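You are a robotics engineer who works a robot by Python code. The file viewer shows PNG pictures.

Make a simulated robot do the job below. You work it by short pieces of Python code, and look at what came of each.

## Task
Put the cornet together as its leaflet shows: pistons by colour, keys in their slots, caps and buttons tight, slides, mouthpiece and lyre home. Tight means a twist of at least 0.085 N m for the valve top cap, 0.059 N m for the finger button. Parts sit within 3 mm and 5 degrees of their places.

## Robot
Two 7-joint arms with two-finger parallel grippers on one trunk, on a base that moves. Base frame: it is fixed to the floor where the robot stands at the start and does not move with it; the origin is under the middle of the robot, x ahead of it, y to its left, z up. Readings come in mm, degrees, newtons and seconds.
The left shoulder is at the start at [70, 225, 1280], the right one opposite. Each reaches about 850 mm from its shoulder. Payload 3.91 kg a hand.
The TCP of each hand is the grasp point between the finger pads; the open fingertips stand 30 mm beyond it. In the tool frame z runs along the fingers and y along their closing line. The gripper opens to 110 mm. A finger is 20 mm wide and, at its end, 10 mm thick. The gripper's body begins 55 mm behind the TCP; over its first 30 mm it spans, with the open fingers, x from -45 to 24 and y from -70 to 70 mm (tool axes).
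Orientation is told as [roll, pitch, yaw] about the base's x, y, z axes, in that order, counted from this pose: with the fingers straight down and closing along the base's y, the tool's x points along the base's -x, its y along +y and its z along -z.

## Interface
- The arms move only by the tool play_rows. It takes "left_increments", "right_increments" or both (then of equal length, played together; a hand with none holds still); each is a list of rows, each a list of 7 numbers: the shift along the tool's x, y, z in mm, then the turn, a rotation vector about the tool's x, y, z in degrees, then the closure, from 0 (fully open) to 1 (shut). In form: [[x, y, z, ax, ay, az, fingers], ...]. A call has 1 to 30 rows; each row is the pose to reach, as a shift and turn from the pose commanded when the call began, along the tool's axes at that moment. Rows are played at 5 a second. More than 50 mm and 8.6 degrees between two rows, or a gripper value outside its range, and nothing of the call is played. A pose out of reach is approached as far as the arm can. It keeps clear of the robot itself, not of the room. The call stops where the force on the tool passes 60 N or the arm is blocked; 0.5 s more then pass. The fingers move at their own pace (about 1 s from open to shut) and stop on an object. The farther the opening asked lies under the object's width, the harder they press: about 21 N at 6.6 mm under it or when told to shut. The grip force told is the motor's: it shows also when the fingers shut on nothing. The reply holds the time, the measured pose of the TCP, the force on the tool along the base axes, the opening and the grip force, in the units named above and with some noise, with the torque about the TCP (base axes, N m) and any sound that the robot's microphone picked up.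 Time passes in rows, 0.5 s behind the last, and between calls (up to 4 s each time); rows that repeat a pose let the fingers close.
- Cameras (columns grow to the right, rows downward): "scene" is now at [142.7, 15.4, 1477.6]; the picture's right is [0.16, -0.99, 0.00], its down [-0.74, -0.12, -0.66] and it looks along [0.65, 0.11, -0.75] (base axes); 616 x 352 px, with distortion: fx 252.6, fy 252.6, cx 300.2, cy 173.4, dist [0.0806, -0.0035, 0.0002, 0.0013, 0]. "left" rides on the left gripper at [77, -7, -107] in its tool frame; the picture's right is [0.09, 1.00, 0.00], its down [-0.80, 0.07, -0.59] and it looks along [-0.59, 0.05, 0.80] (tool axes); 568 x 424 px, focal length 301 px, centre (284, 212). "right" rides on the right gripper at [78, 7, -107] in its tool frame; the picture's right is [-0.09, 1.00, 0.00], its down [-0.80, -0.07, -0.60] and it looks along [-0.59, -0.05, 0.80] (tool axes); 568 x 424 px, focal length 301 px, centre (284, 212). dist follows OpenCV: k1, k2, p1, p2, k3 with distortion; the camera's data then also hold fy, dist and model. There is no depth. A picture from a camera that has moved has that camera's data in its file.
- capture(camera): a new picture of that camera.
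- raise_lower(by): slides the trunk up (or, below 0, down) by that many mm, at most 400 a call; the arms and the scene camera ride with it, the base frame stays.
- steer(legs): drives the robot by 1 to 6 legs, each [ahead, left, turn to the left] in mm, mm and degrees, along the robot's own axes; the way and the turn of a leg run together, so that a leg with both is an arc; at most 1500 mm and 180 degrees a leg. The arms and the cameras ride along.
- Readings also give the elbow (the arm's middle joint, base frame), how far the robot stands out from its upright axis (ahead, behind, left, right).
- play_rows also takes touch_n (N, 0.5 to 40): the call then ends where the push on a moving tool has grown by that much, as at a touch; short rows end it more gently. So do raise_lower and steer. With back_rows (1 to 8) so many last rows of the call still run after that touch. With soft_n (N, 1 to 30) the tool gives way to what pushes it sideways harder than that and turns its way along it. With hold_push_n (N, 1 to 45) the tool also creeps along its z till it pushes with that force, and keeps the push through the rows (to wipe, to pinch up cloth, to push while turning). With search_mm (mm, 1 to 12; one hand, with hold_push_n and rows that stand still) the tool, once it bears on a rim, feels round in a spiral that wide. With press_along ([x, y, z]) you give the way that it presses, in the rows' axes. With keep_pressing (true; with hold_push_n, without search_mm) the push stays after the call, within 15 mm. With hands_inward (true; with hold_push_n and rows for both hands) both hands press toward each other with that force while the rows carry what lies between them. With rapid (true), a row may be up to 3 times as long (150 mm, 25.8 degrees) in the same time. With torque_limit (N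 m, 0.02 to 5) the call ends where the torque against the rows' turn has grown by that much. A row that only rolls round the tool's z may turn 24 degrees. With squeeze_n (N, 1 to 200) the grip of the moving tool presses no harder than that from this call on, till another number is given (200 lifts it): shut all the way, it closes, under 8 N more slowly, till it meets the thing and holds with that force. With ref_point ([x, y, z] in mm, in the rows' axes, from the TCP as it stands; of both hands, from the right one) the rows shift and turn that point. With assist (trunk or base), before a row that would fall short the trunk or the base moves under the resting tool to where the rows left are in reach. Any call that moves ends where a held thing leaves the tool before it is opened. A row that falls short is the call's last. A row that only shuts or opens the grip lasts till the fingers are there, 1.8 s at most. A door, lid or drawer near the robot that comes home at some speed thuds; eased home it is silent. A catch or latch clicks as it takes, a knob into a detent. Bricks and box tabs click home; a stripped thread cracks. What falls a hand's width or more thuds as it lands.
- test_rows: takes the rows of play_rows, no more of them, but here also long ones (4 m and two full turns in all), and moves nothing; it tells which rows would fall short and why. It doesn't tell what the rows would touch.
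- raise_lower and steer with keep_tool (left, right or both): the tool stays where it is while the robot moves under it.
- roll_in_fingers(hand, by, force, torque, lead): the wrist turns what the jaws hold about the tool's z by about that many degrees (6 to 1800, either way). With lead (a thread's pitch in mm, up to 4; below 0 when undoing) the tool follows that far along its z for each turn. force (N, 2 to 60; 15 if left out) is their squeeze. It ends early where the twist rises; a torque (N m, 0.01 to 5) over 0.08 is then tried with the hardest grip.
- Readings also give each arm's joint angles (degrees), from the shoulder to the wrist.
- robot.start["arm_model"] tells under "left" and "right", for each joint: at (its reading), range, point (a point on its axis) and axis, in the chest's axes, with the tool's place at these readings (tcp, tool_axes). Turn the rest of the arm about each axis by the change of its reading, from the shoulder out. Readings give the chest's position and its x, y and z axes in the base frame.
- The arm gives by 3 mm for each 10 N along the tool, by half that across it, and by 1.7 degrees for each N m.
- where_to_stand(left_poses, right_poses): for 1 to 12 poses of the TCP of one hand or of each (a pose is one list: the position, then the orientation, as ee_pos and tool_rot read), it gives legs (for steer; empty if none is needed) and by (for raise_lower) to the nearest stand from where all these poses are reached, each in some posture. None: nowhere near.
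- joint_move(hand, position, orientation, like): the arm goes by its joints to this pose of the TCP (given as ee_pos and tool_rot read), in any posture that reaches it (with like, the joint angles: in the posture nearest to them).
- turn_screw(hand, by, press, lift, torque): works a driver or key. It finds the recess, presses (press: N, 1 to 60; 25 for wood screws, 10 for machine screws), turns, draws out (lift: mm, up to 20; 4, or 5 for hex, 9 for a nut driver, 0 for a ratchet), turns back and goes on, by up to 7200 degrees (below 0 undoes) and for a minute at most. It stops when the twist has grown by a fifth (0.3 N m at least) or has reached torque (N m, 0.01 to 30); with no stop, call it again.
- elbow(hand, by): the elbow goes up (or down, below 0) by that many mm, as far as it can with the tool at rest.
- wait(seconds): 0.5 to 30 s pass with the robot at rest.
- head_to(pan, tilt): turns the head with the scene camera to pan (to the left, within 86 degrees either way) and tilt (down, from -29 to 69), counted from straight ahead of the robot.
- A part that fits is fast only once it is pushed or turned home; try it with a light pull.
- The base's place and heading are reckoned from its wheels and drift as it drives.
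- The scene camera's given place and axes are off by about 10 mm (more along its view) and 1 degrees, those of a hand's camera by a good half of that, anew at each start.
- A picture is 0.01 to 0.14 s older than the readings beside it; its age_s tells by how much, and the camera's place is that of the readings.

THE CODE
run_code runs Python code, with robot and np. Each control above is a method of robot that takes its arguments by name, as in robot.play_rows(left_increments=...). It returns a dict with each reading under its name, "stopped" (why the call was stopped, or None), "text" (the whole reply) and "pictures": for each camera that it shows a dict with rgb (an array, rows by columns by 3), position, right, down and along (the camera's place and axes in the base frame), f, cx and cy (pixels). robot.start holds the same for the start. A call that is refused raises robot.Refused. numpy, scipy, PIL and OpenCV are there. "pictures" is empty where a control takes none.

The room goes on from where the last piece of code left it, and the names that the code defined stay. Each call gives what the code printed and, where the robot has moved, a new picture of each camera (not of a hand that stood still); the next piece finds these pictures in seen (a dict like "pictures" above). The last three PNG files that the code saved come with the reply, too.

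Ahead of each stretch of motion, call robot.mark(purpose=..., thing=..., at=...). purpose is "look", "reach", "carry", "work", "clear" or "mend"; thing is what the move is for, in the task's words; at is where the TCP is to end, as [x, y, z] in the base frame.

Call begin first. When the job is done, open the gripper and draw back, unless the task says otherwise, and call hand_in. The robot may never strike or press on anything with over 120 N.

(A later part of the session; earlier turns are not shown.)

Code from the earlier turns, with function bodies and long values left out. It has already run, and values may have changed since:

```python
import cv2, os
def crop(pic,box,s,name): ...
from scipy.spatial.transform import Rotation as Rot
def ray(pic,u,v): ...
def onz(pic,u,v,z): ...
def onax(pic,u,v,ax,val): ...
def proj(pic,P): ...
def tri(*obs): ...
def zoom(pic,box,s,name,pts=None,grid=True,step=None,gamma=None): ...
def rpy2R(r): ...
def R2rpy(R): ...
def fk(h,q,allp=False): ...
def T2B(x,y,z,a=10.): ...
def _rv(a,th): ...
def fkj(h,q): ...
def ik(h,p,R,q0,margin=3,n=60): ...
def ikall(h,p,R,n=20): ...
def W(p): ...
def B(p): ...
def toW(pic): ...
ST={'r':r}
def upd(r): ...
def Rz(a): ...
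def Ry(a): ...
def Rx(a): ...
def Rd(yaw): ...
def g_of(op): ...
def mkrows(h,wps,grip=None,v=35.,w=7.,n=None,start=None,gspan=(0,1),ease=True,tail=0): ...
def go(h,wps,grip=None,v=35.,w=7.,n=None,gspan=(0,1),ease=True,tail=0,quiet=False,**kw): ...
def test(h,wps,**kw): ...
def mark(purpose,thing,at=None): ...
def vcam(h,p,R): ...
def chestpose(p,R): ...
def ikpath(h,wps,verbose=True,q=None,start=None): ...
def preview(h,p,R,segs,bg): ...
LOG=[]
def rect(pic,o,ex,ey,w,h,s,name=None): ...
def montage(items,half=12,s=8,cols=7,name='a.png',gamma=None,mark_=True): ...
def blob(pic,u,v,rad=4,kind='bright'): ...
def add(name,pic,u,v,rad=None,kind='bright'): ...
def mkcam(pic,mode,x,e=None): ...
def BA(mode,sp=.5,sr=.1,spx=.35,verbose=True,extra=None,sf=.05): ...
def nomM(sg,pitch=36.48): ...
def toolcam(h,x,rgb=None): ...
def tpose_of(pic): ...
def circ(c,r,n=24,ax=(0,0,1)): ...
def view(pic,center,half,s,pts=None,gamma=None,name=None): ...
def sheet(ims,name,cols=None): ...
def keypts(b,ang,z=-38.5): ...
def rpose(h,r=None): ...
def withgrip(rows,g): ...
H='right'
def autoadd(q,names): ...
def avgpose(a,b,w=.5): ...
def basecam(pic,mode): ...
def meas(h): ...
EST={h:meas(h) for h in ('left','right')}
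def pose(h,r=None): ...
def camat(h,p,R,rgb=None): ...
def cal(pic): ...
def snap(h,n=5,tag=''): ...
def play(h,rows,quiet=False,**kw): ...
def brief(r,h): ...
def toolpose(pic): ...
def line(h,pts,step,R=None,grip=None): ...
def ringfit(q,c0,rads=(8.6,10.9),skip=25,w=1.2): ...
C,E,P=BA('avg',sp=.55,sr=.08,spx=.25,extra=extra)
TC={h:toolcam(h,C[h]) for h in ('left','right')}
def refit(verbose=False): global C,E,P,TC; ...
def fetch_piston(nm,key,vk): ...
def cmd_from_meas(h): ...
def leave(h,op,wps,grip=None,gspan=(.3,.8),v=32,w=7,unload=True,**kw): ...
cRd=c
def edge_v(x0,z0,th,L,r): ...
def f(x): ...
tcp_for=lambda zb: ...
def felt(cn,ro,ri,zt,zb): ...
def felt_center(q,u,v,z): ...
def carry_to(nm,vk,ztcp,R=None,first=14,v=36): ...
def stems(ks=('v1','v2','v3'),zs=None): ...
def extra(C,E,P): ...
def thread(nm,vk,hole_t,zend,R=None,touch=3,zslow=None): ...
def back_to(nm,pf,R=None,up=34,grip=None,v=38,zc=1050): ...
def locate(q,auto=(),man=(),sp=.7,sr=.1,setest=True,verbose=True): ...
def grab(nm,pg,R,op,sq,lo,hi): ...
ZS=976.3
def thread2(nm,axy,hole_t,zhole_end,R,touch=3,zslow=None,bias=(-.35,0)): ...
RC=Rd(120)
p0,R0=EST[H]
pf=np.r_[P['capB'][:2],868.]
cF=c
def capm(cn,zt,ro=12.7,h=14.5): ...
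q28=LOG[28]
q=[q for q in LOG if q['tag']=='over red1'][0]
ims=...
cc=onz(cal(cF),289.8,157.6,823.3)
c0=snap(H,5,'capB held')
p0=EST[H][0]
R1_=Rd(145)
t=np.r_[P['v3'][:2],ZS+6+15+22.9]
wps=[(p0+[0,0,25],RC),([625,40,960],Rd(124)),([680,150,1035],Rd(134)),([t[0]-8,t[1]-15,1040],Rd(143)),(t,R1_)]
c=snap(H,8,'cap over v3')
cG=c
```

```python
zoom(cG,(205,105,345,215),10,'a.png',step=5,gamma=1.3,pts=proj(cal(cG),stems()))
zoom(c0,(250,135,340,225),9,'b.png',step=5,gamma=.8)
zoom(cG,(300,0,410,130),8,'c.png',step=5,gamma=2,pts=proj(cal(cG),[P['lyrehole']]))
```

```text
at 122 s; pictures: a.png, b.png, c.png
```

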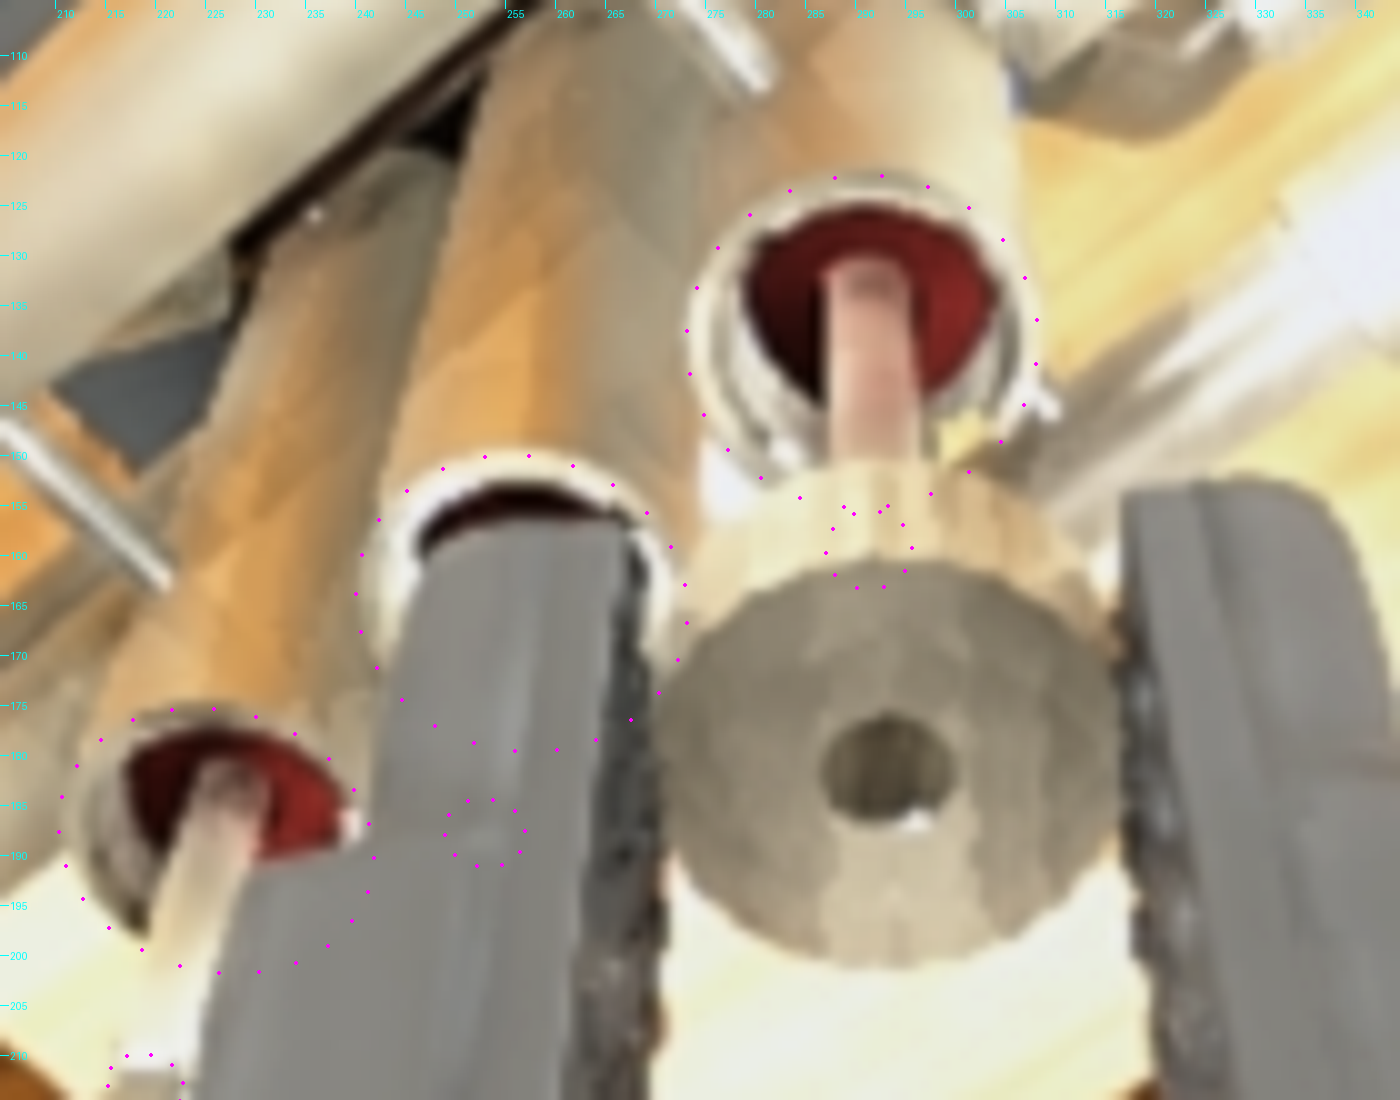

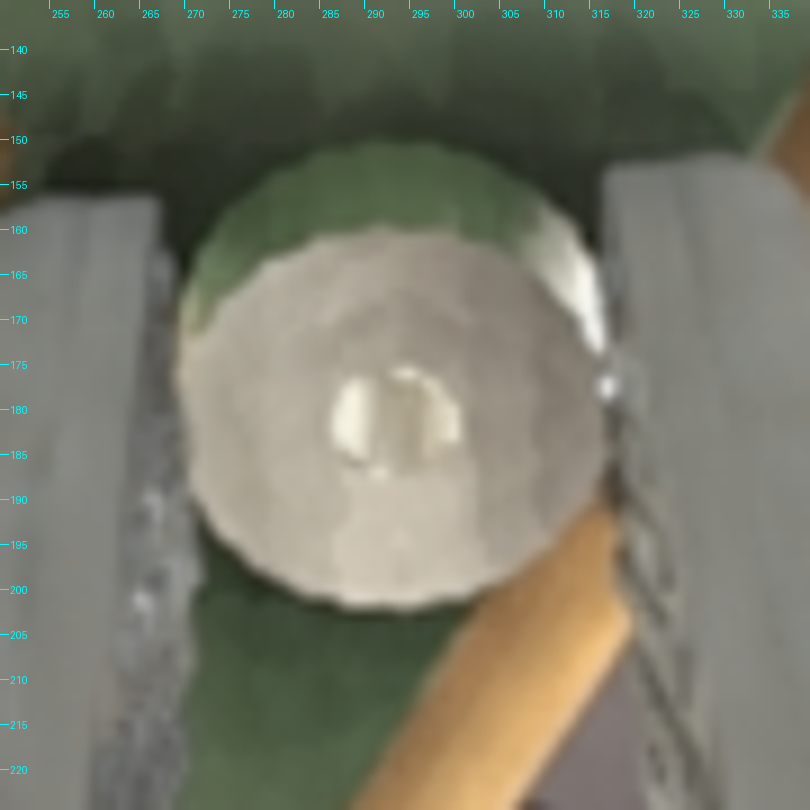

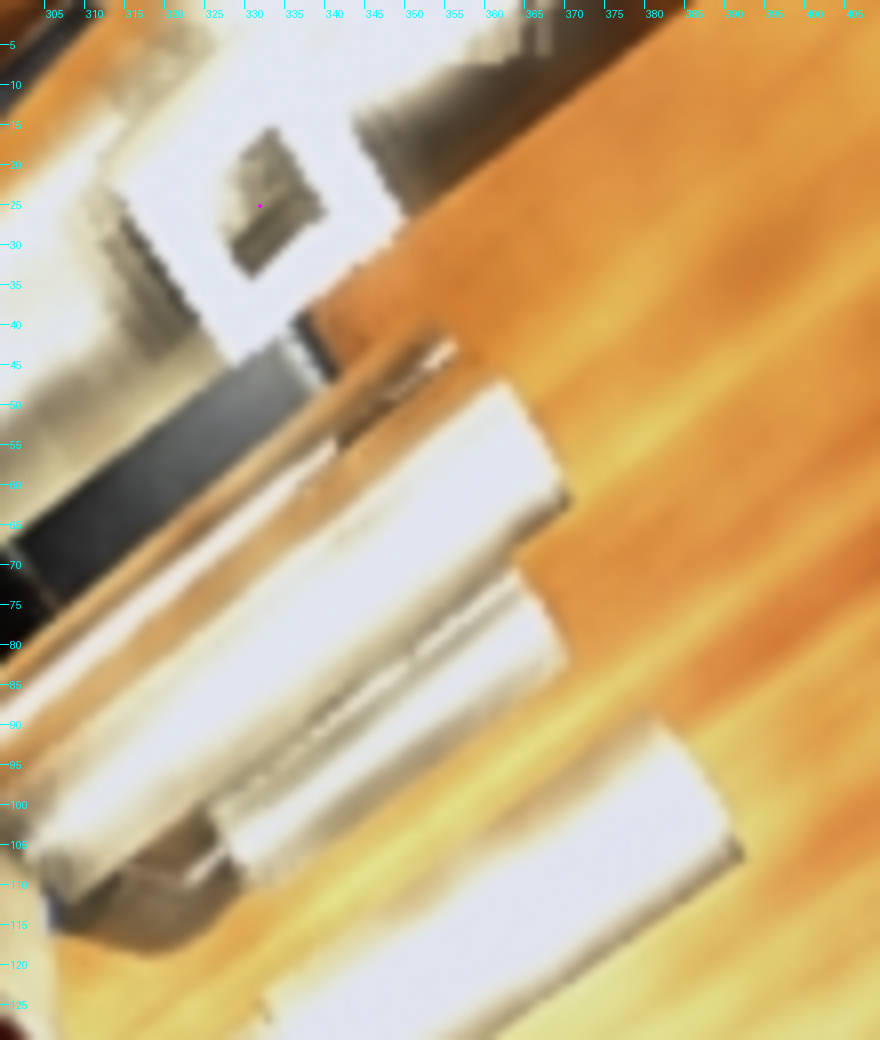

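```python
locate(cG,[],[(P['v3'],(290.7,139.3)),(P['lyrehole'],(332,24.8))])
hole=onz(TC[H],293.3,181.5,22.7);print(hole)
r=thread2('valve top cap',(P['v3']+P['st3'])/2,hole,954,R1_,touch=4,zslow=983)
c=snap(H,5,'cap on v3');zoom(c,(205,115,345,235),9,'a.png',step=5,gamma=1.,pts=proj(cal(c),stems()))
```

```text
located [ 731.35  253.43 1020.15] shift [-0.16  0.07 -0.28 -0.    0.   -0.01] [('m', [-0.0, -0.1]), ('m', [0.0, 0.1])]
[-0.59 -0.01 22.7 ]
right t=125.7 p=[731.2 254.5 984. ] (meas-pred [-0.9  1.1  7.3]) rpy=[  0.   -0.1 145.4] F=[-0.2 -1.1 -1.9] T=[0.051, 0.001, 0.02] open=21.8 gf=10.7 q=[ 107   -6 -115   84  -65   19   35]
    stopped in row 14 (right hand): the force on the tool changed by as much as was asked; the commanded pose now lies on the row's line, as far along as the tool got
   STOPPED: stopped in row 14 (right hand): the force on the tool changed by as much as was asked; the commanded pose now lies on the row's line, as far along as the tool got
at 126 s; pictures: scene, right, a.png
```

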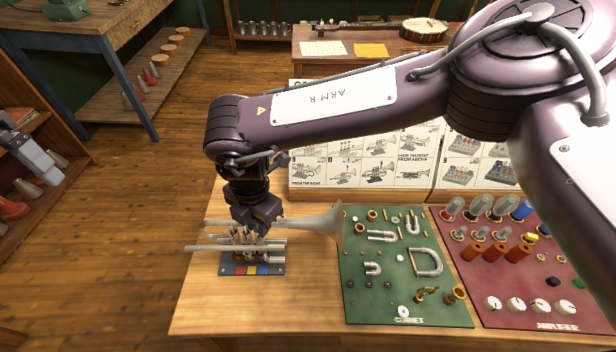

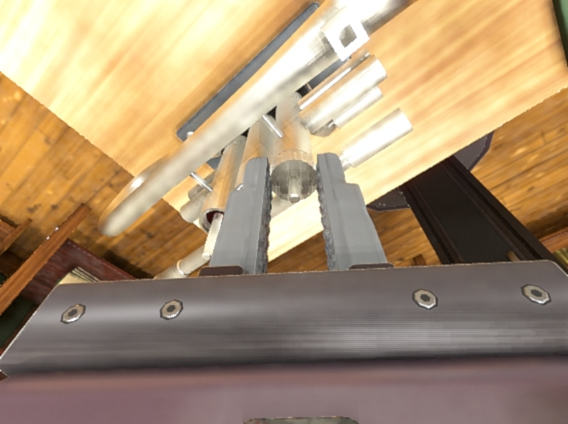

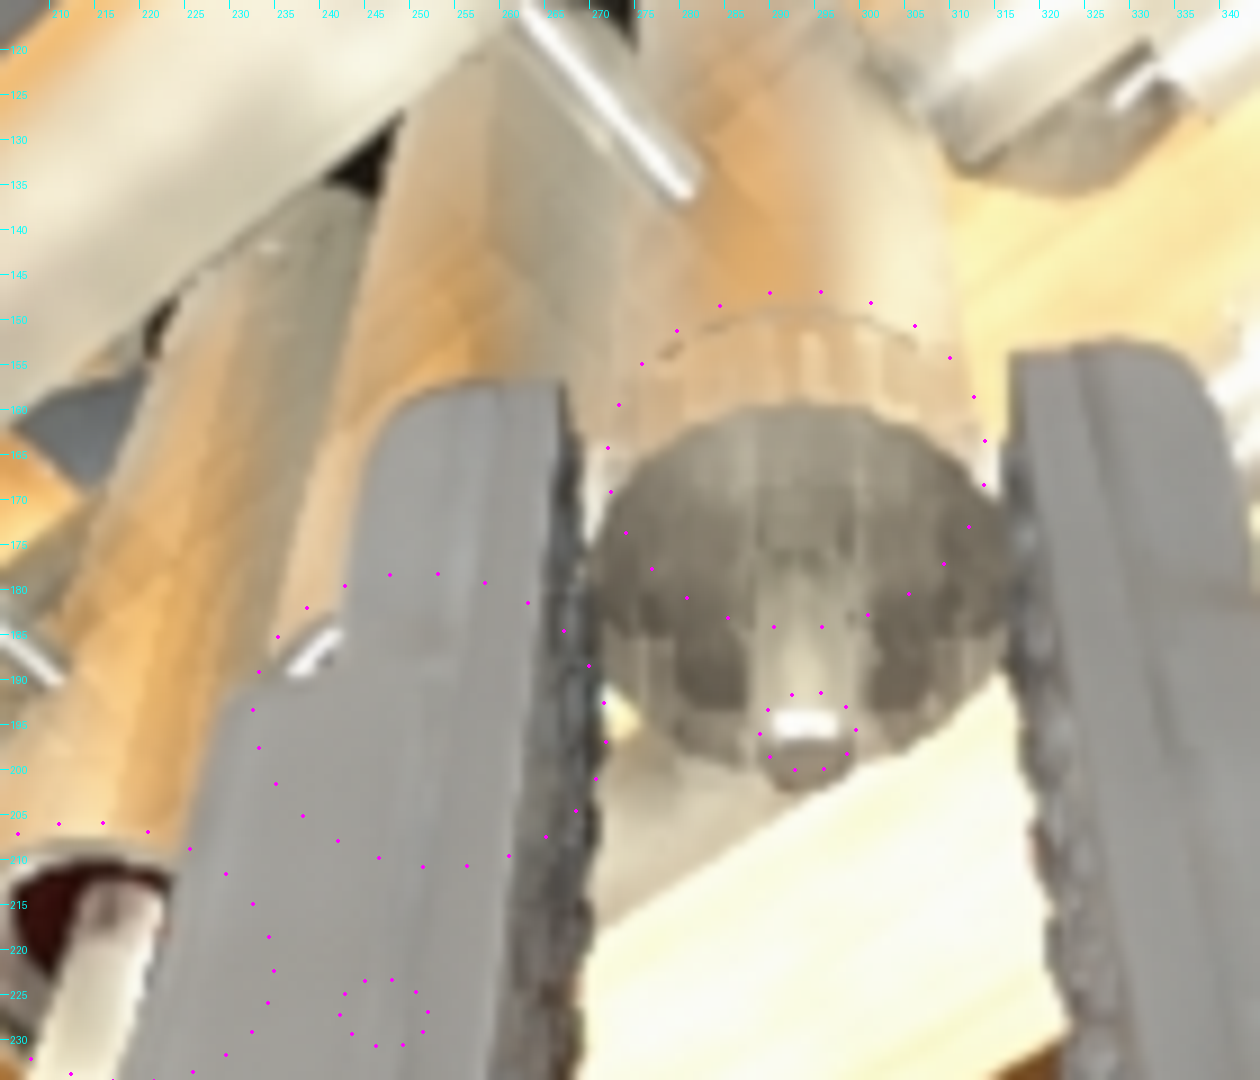

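```python
mark('work','valve top cap',EST[H][0])
rows=[[0,0,0,0,0,11.*k,1.] for k in range(1,11)]+[[0,0,0,0,0,110.,1.]]
r=play(H,rows,hold_push_n=4,torque_limit=0.1,squeeze_n=9)
c=snap(H,5,'stroke1');zoom(c,(235,115,375,235),9,'a.png',step=5,gamma=1.,pts=proj(cal(c),stems()))
```

```text
right t=128.1 p=[731.6 253.8 983.7] (meas-pred [ 0.4 -0.7 -0.3]) rpy=[-0.1 -0.1 35. ] F=[-1.2 -1.1  3.9] T=[-0.024, 0.035, 0.03] open=21.8 gf=8.8 q=[ 92  -3 -98  79 -83   3 137]
at 128 s; pictures: scene, right, a.png
```

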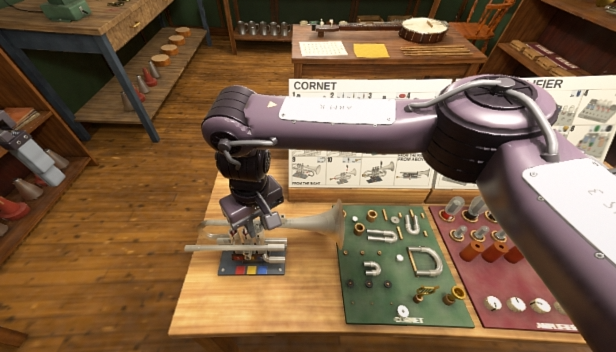

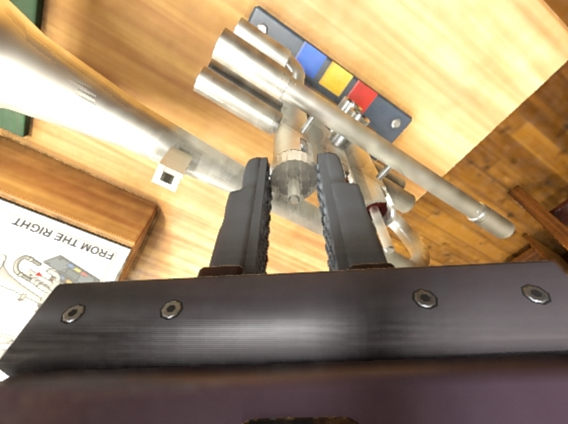

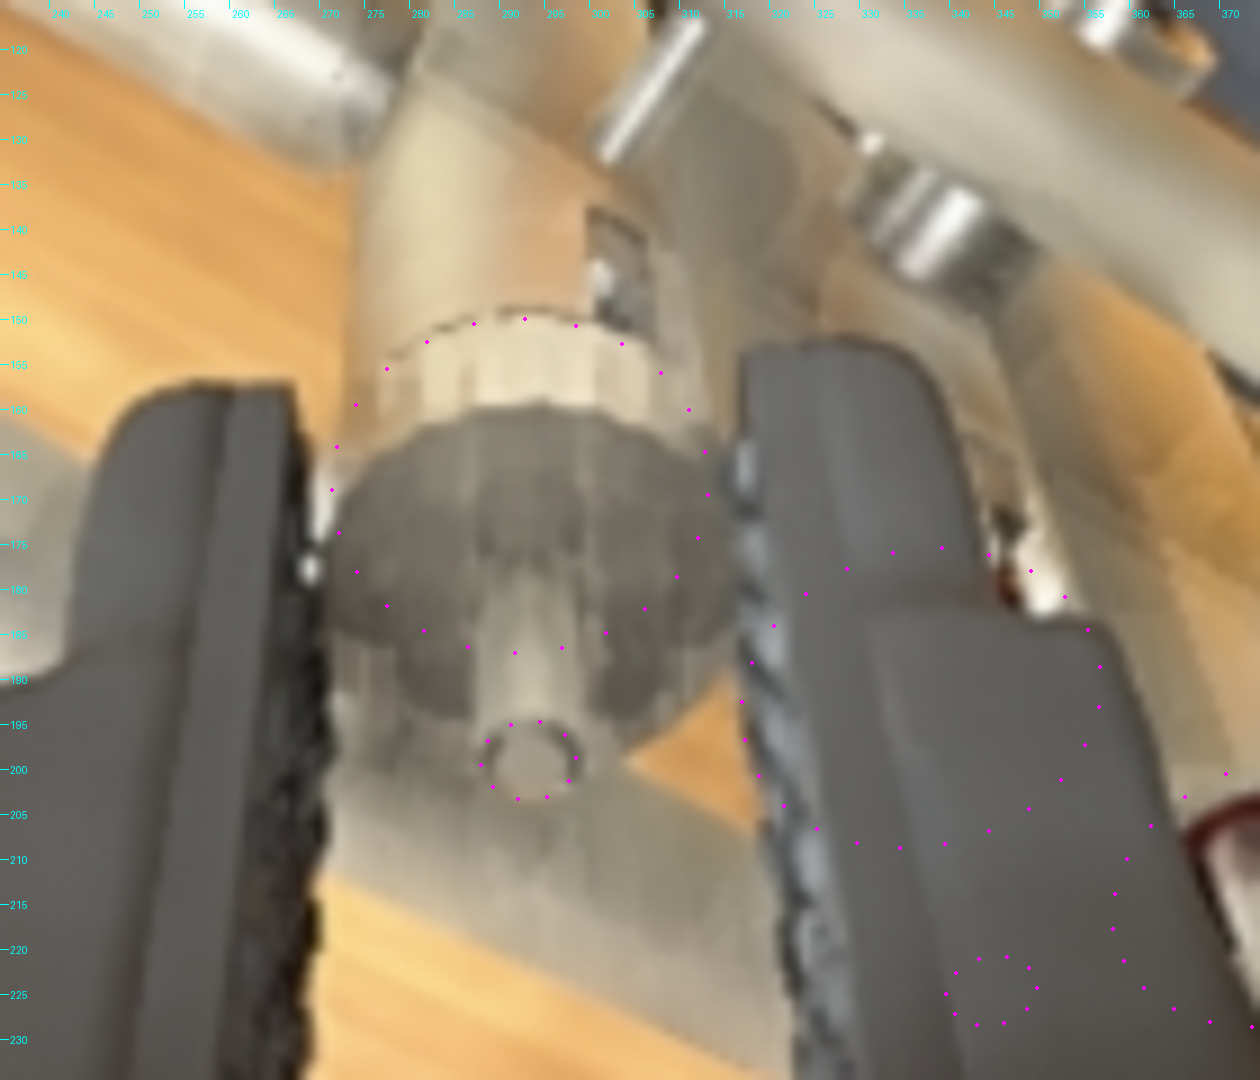

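```python
def tz(n=1):
    r=ST['r'];return W(r[H+'_ft_torque'])[2]
def regrip(axy,z,yaw,op,sq,R=None,off=(0,0,0)):
    p,Rm,d=cmd_from_meas(H);R0=EST[H][1];R=Rd(yaw) if R is None else R
    p0=EST[H][0]-np.array([0,0,max(0,W(ST['r'][H+'_ft_force'])[2])*.45]);EST[H]=(p0,R0)
    dt=R0.T@(np.r_[axy[:2],z]-R@np.array(off,float)-p0);rv=np.degrees(Rot.from_matrix(R0.T@R).as_rotvec())
    n=int(np.ceil(np.linalg.norm(rv)/23.))
    tilt=np.r_[rv[:2]*0,0];g=g_of(op)
    rows=[[0,0,float(dt[2]),0,0,0,g]]
    for k in range(1,n+1): rows.append([float(dt[0]),float(dt[1]),float(dt[2]),0,0,float(rv[2]*k/n),g])
    rows.append(rows[-1][:6]+[1.])
    return play(H,rows,quiet=True,squeeze_n=sq)
def stroke(deg,lim,push=3,step=11.,quiet=False):
    n=int(np.ceil(deg/step));rows=[[0,0,0,0,0,deg*k/n,1.] for k in range(1,n+1)]
    return play(H,rows+[rows[-1]],hold_push_n=push,torque_limit=lim,quiet=quiet)
mark('work','valve top cap',EST[H][0])
r=regrip(P['v3'],983.3,145,27,9);brief(r,H)
r=stroke(110,0.1)
c=snap(H,5,'stroke2');zoom(c,(235,115,375,235),9,'a.png',step=5,gamma=1.,pts=proj(cal(c),stems()))
```

```text
right t=130.3 p=[732.1 253.8 983.4] (meas-pred [0.6 0.3 0.2]) rpy=[  0.    0.2 145. ] F=[-0.7 -2.7  0. ] T=[-0.069, 0.012, 0.01] open=21.8 gf=8.2 q=[ 108   -7 -117   84  -62   20   37]
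right t=132.7 p=[731.9 253.2 982.4] (meas-pred [-0.2 -0.6 -1. ]) rpy=[-0.   0.2 35.5] F=[-2.1 -2.6  0.7] T=[-0.11, 0.07, 0.01] open=21.1 gf=8.6 q=[  93   -3 -100   79  -81    5  137]
at 133 s; pictures: scene, a.png
```

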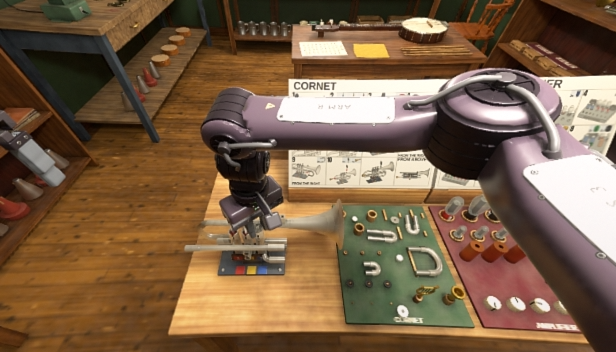

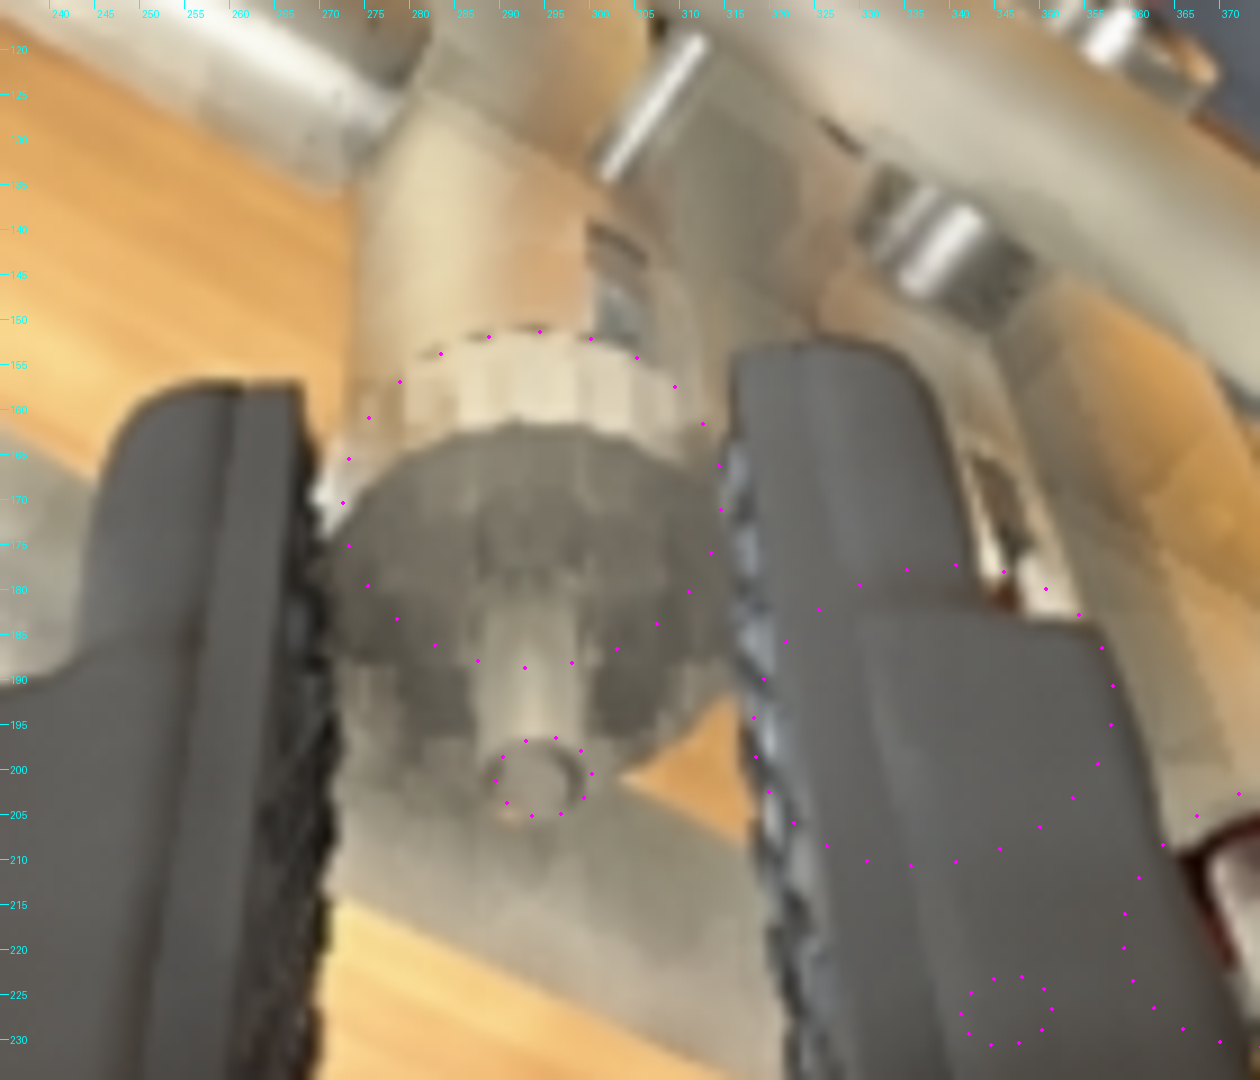

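```python
def regrip(z,back,op,sq):
    F=W(ST['r'][H+'_ft_force']);p0,R0=EST[H]
    d=np.r_[np.clip(F[:2]*.3,-1.2,1.2),F[2]*.4+np.clip((z-p0[2])*.6,-1.5,1.5)]
    dt=[float(x) for x in R0.T@d];n=int(np.ceil(back/23.));g=g_of(op)
    rows=[dt+[0,0,0,g]]+[dt+[0,0,-back*k/n,g] for k in range(1,n+1)]
    rows.append(rows[-1][:6]+[1.])
    return play(H,rows,quiet=True,squeeze_n=sq)
def yaw_now(): return R2rpy(EST[H][1])[2]
def screw(z,y0,y1,op,sq,lim,nmax=4,push=3,step=11.):
    for k in range(nmax):
        r=regrip(z,y0-yaw_now(),op,sq);print('  regrip F',W(r[H+'_ft_force']).round(1),'Tz %.3f'%tz(),'open',r[H+'_opening'],'z %.1f'%EST[H][0][2],r['stopped'])
        if r['stopped']: return r
        r=stroke(y0-y1,lim,push,step)
        if r['stopped'] or tz()>lim*.7: return r
    return r
r=screw(983,145,35,27,9,0.1,nmax=3)
c=snap(H,5,'stroke');zoom(c,(235,115,375,235),9,'a.png',step=5,gamma=1.,pts=proj(cal(c),stems()))
```

```text
regrip F [-0.3 -0.1  0.2] Tz 0.000 open 22.1 z 982.8 None
right t=137.6 p=[730.3 253.5 980.5] (meas-pred [-1.3  1.2 -2.3]) rpy=[-0.   0.2 34.4] F=[-2.7 -0.8  1.6] T=[0.017, 0.038, 0.02] open=20.9 gf=7.6 q=[  95   -3 -101   80  -80    7  139]
  regrip F [ 1.6  0.  -0.4] Tz 0.000 open 22.7 z 982.5 None
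right t=142.4 p=[732.4 253.9 982.6] (meas-pred [2.3 0.6 0.1]) rpy=[ 0.2 -0.  35.1] F=[-0.8  0.1  1. ] T=[-0.026, 0.025, 0.02] open=22.7 gf=8.8 q=[  94   -3 -100   80  -81    5  138]
  regrip F [2.5 0.1 3.3] Tz -0.010 open 21.2 z 983.1 None
right t=147.6 p=[732.  254.8 981.6] (meas-pred [-0.1  0.8 -1.5]) rpy=[-0.1  0.  34.8] F=[0.2 2.6 2.4] T=[0.02, -0.003, 0.04] open=20.9 gf=8.0 q=[  95   -3 -102   80  -79    7  138]
at 148 s; pictures: scene, a.png
```

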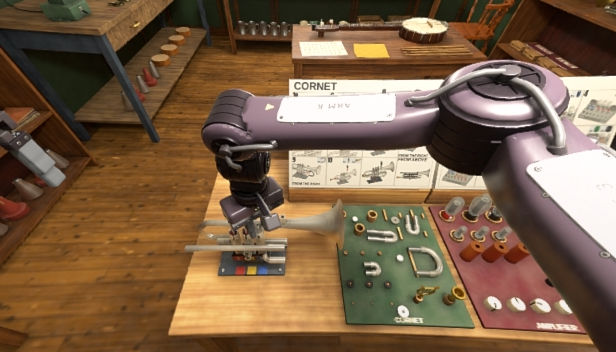

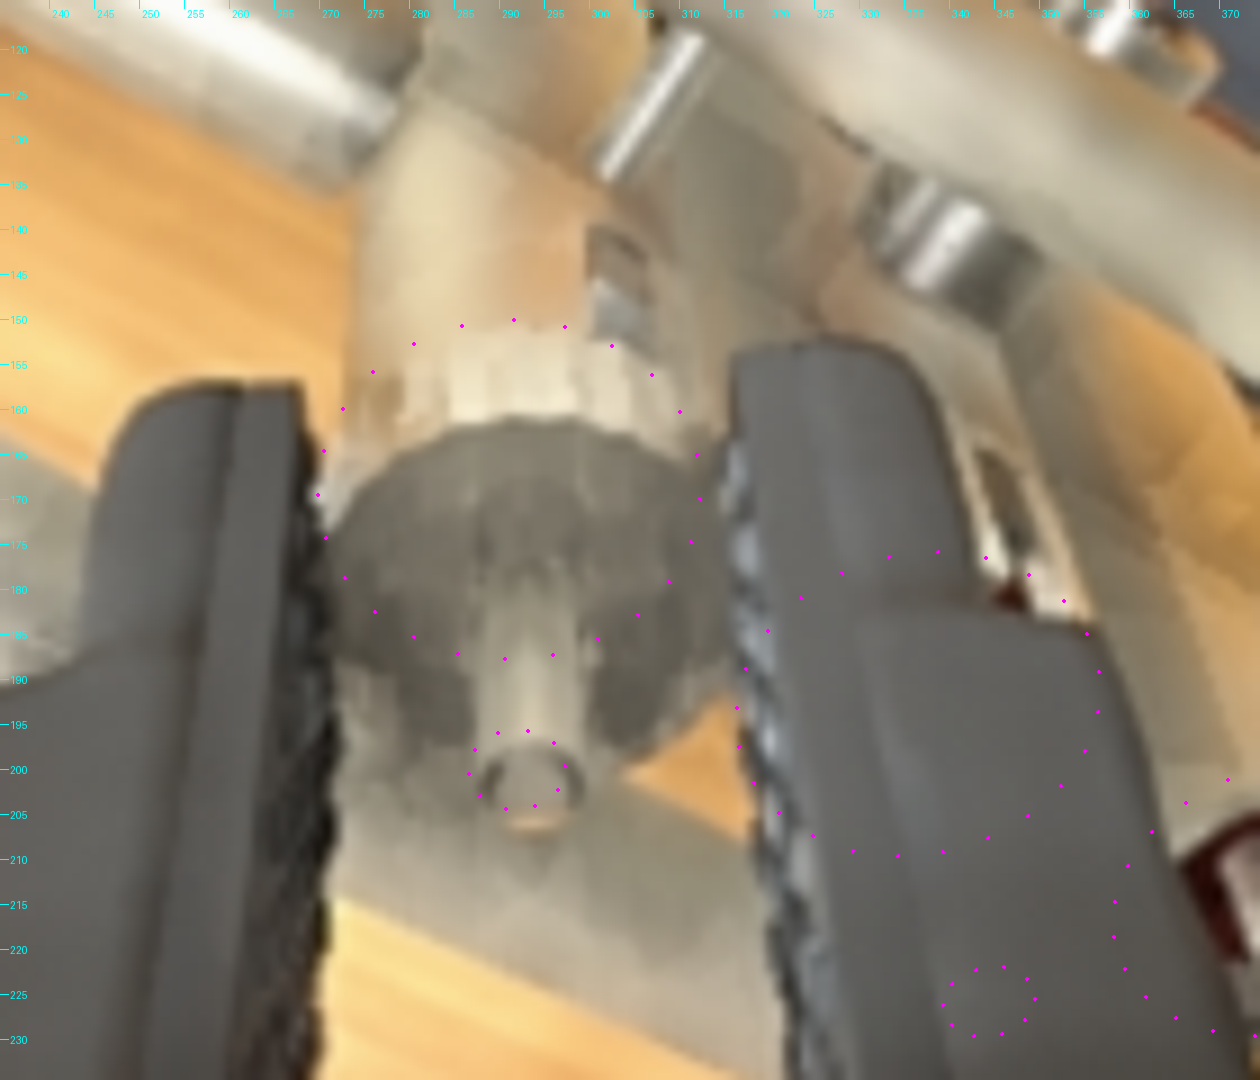

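```python
r=screw(982.5,145,35,27,9,0.1,nmax=1)
c=snap(H,5,'stroke');zoom(c,(235,115,375,235),9,'a.png',step=5,gamma=1.)
```

```text
regrip F [ 0.4 -1.1 -0.6] Tz -0.020 open 22.5 z 982.5 None
right t=152.2 p=[732.8 254.4 980.9] (meas-pred [ 1.  -0.8 -1.6]) rpy=[ 0.  -0.2 35.1] F=[ 3.4 -0.9  2. ] T=[-0.079, -0.047, 0.01] open=22.5 gf=8.2 q=[  94   -3 -101   80  -80    6  138]
at 152 s; pictures: scene, a.png
```

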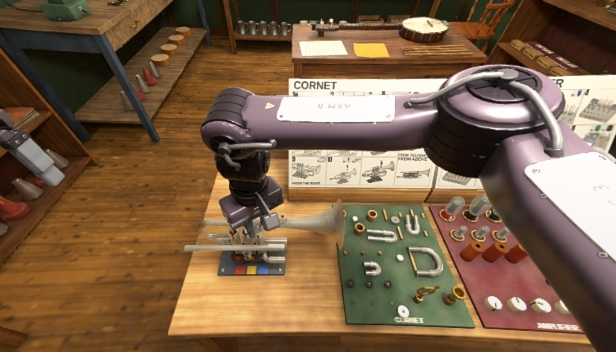

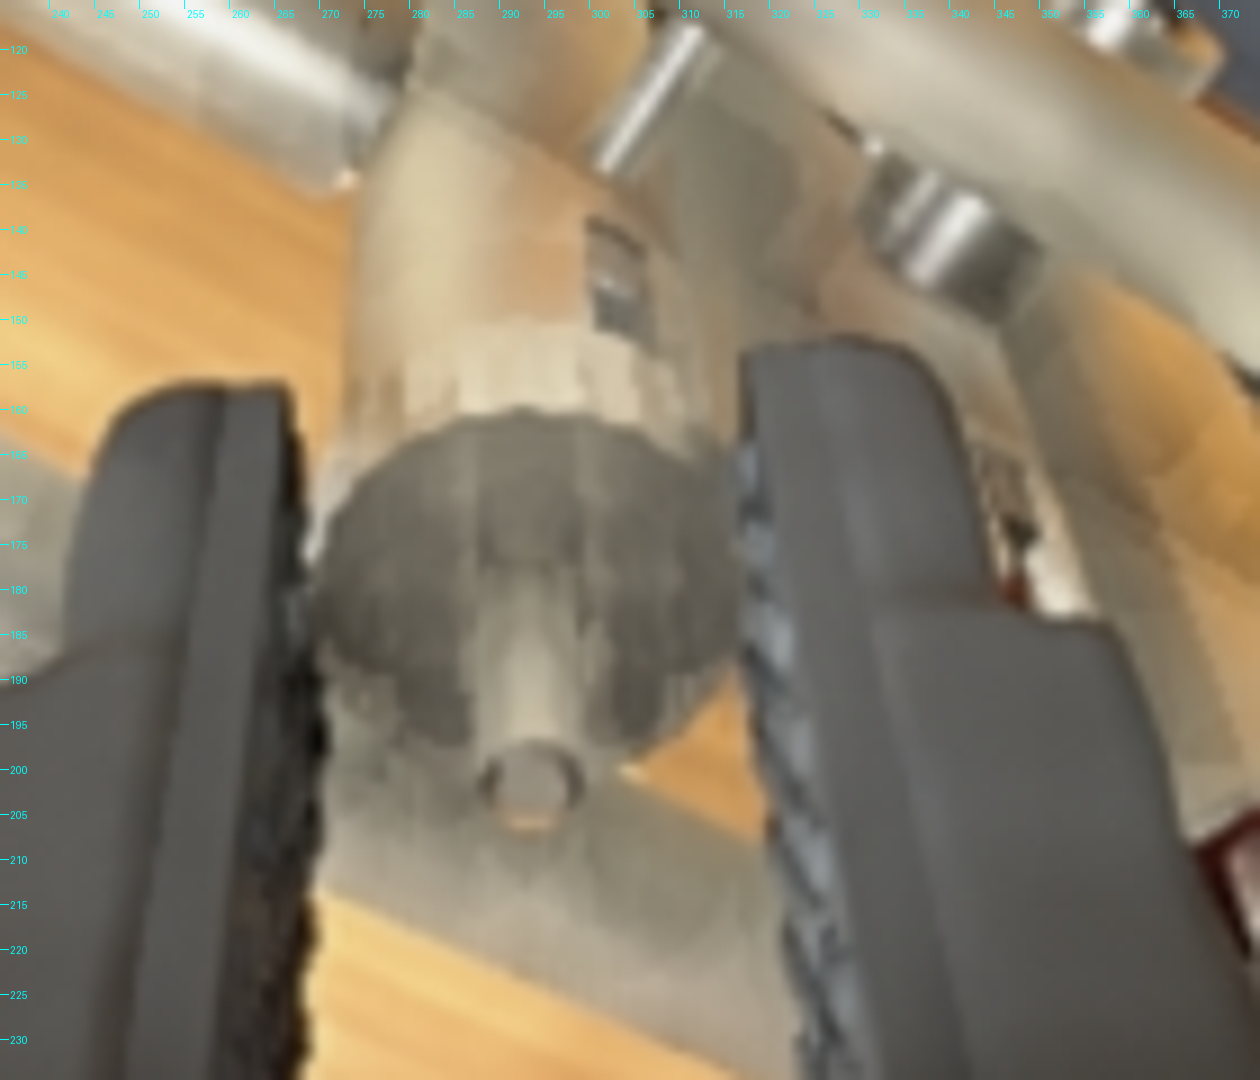

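```python
r=screw(982.3,145,35,27,9,0.1,nmax=2)
c=snap(H,5,'stroke');zoom(c,(235,115,375,235),9,'a.png',step=5,gamma=1.)
```

```text
regrip F [-0.7 -1.7 -0.2] Tz 0.050 open 21.8 z 982.2 None
right t=157.1 p=[732.  253.5 980.8] (meas-pred [-1.5 -0.6 -1.4]) rpy=[ 0.   0.  34.8] F=[-1.1 -1.4  2.3] T=[0.035, 0.024, 0.03] open=21.7 gf=8.3 q=[  96   -3 -103   80  -78    8  139]
  regrip F [ 0.6  0.9 -0.1] Tz -0.020 open 22.1 z 982.5 None
right t=161.8 p=[732.  253.4 981.2] (meas-pred [ 0.3  0.2 -1.3]) rpy=[-0.1 -0.4 35.3] F=[3.3 0.3 2.7] T=[-0.047, -0.093, 0.02] open=21.0 gf=7.8 q=[  95   -3 -101   81  -79    6  138]
at 162 s; pictures: scene, a.png
```

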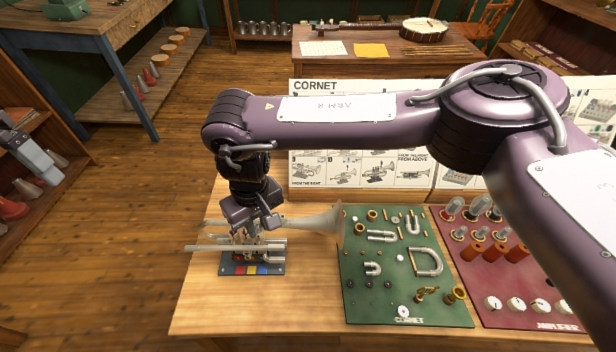

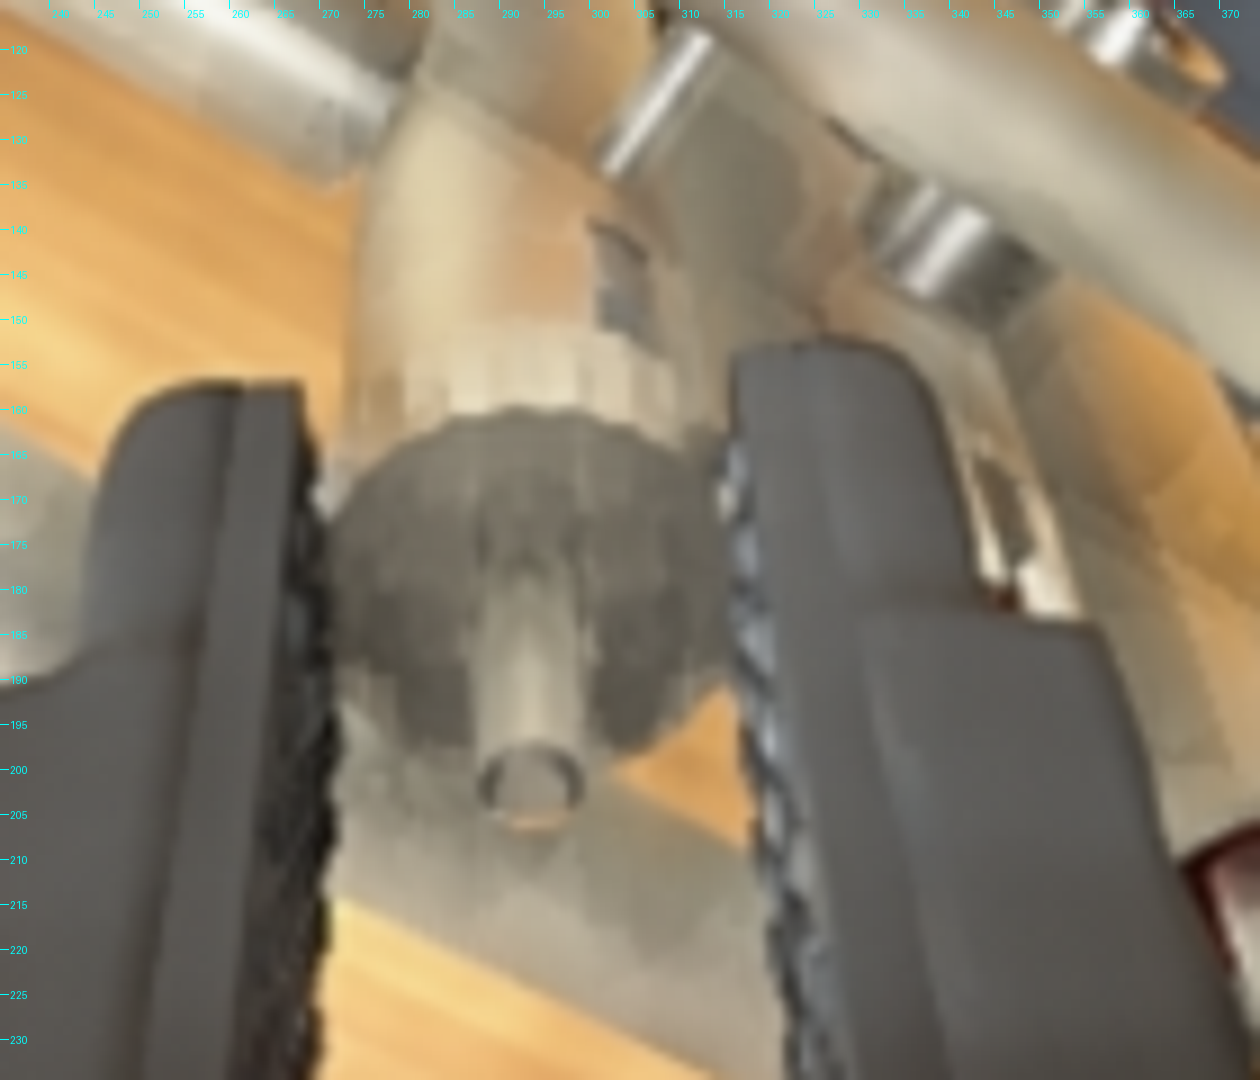

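```python
r=regrip(982,110,27,15);brief(r,H)
ca=snap(H,8,'before')
r=stroke(110,0.1)
cb=snap(H,8,'after')
sheet([zoom(q,(262,140,326,212),12,None,step=5) for q in (ca,cb)],'a.png')
```

```text
right t=164.5 p=[732.8 253.4 982.4] (meas-pred [-0.9 -0.6 -1.4]) rpy=[ -0.2   0.2 145.4] F=[-0.2 -0.5 -0.2] T=[-0.015, 0.033, -0.02] open=22.1 gf=12.1 q=[ 109   -7 -118   85  -61   21   37]
right t=167.1 p=[732.  254.6 980.3] (meas-pred [-0.8  1.2 -2.1]) rpy=[-0.2  0.2 35. ] F=[-2.1 -0.3  1.8] T=[-0.003, -0.02, 0.0] open=20.9 gf=11.7 q=[  94   -3 -100   79  -80    6  138]
at 167 s; pictures: scene, a.png
```

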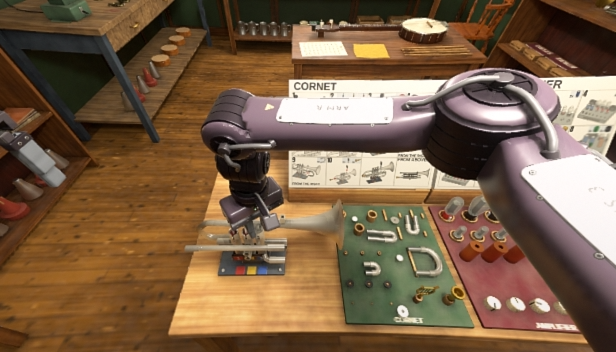

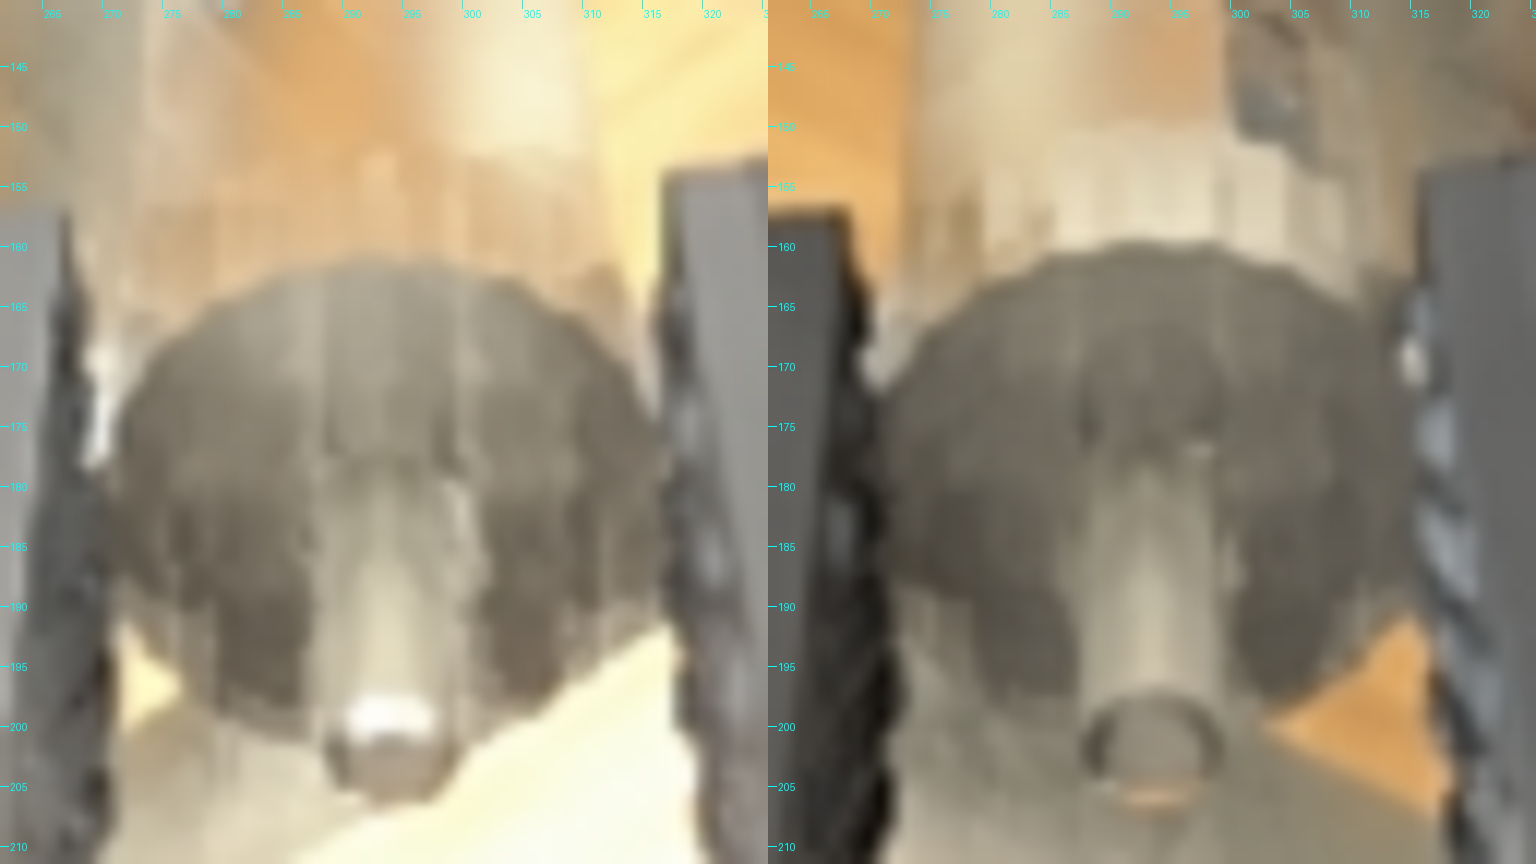

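```python
qs=[q for q in LOG if q['tag'] in('stroke1','stroke2','stroke','after')]
def subedge(q,u0,u1,v0,v1,sign):
    g=q['rgb'][v0:v1,u0:u1].astype(float).mean((1,2));d=np.diff(g)*sign;d=np.clip(d-d.max()*.3,0,None)
    return v0+.5+(d*np.arange(len(d))).sum()/d.sum()
def shift(q0,q,box):
    x0,y0,x1,y1=box;a=cv2.resize(q0['rgb'][y0:y1,x0:x1],None,fx=8,fy=8,interpolation=cv2.INTER_CUBIC);b=cv2.resize(q['rgb'][y0-6:y1+6,x0-6:x1+6],None,fx=8,fy=8,interpolation=cv2.INTER_CUBIC)
    m=cv2.matchTemplate(b,a,cv2.TM_CCOEFF_NORMED);j=np.unravel_index(m.argmax(),m.shape);return j[1]/8-6,j[0]/8-6
for q,ang in zip(qs,(110,220,550,660,880,990)):
    e=subedge(q,288,299,155,167,-1);s1=shift(qs[0],q,(297,115,316,136));s2=shift(qs[0],q,(296,134,308,143))
    print(ang,'cap edge %.2f'%e,s1,s2,'rel %.2f %.2f'%(e-s1[1],e-s2[1]))
```

```text
110 cap edge 159.51 (np.float64(0.0), np.float64(0.0)) (np.float64(0.0), np.float64(0.0)) rel 159.51 159.51
220 cap edge 161.61 (np.float64(0.25), np.float64(1.875)) (np.float64(0.125), np.float64(1.875)) rel 159.74 159.74
550 cap edge 160.92 (np.float64(0.0), np.float64(1.625)) (np.float64(0.0), np.float64(2.0)) rel 159.30 158.92
660 cap edge 160.14 (np.float64(-0.125), np.float64(0.875)) (np.float64(0.0), np.float64(1.25)) rel 159.26 158.89
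880 cap edge 159.94 (np.float64(0.625), np.float64(1.5)) (np.float64(0.625), np.float64(1.625)) rel 158.44 158.32
990 cap edge 159.82 (np.float64(-0.125), np.float64(1.25)) (np.float64(0.0), np.float64(1.75)) rel 158.57 158.07
at 167 s; pictures: none, as the robot has not moved
```

```python
r=screw(982,145,35,27,10,0.1,nmax=2)
c=snap(H,6,'stroke');zoom(c,(262,110,326,212),9,'a.png',step=5,gamma=1.)
q=c;e=subedge(q,288,299,155,167,-1);s1=shift(qs[0],q,(297,115,316,136));s2=shift(qs[0],q,(296,134,308,143));print('rel %.2f %.2f'%(e-s1[1],e-s2[1]))
```

```text
regrip F [ 1.8 -0.3  0.5] Tz 0.000 open 22.2 z 981.8 None
right t=172.3 p=[732.2 253.2 980.8] (meas-pred [ 0.7 -0.8 -1. ]) rpy=[ 0.   0.  35.1] F=[ 0.3 -0.5  4.5] T=[-0.023, -0.016, 0.01] open=22.1 gf=9.4 q=[  95   -3 -102   80  -79    7  138]
  regrip F [ 1.5 -0.4  1.8] Tz 0.020 open 22.1 z 983.1 None
right t=178.4 p=[729.8 251.5 979.9] (meas-pred [-2.6 -1.7 -3.3]) rpy=[ 0.1  0.6 37.2] F=[-3.2 -1.6 -0.5] T=[0.006, 0.09, -0.08] open=21.5 gf=10.4 q=[  94   -3 -101   80  -80    6  136]
    stopped in row 11 (right hand): the torque grew by the amount asked; the commanded pose is now the measured one
   STOPPED: stopped in row 11 (right hand): the torque grew by the amount asked; the commanded pose is now the measured one
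code87:5: RuntimeWarning: invalid value encountered in scalar divide
  return v0+.5+(d*np.arange(len(d))).sum()/d.sum()
rel nan nan
at 178 s; pictures: scene, a.png
```

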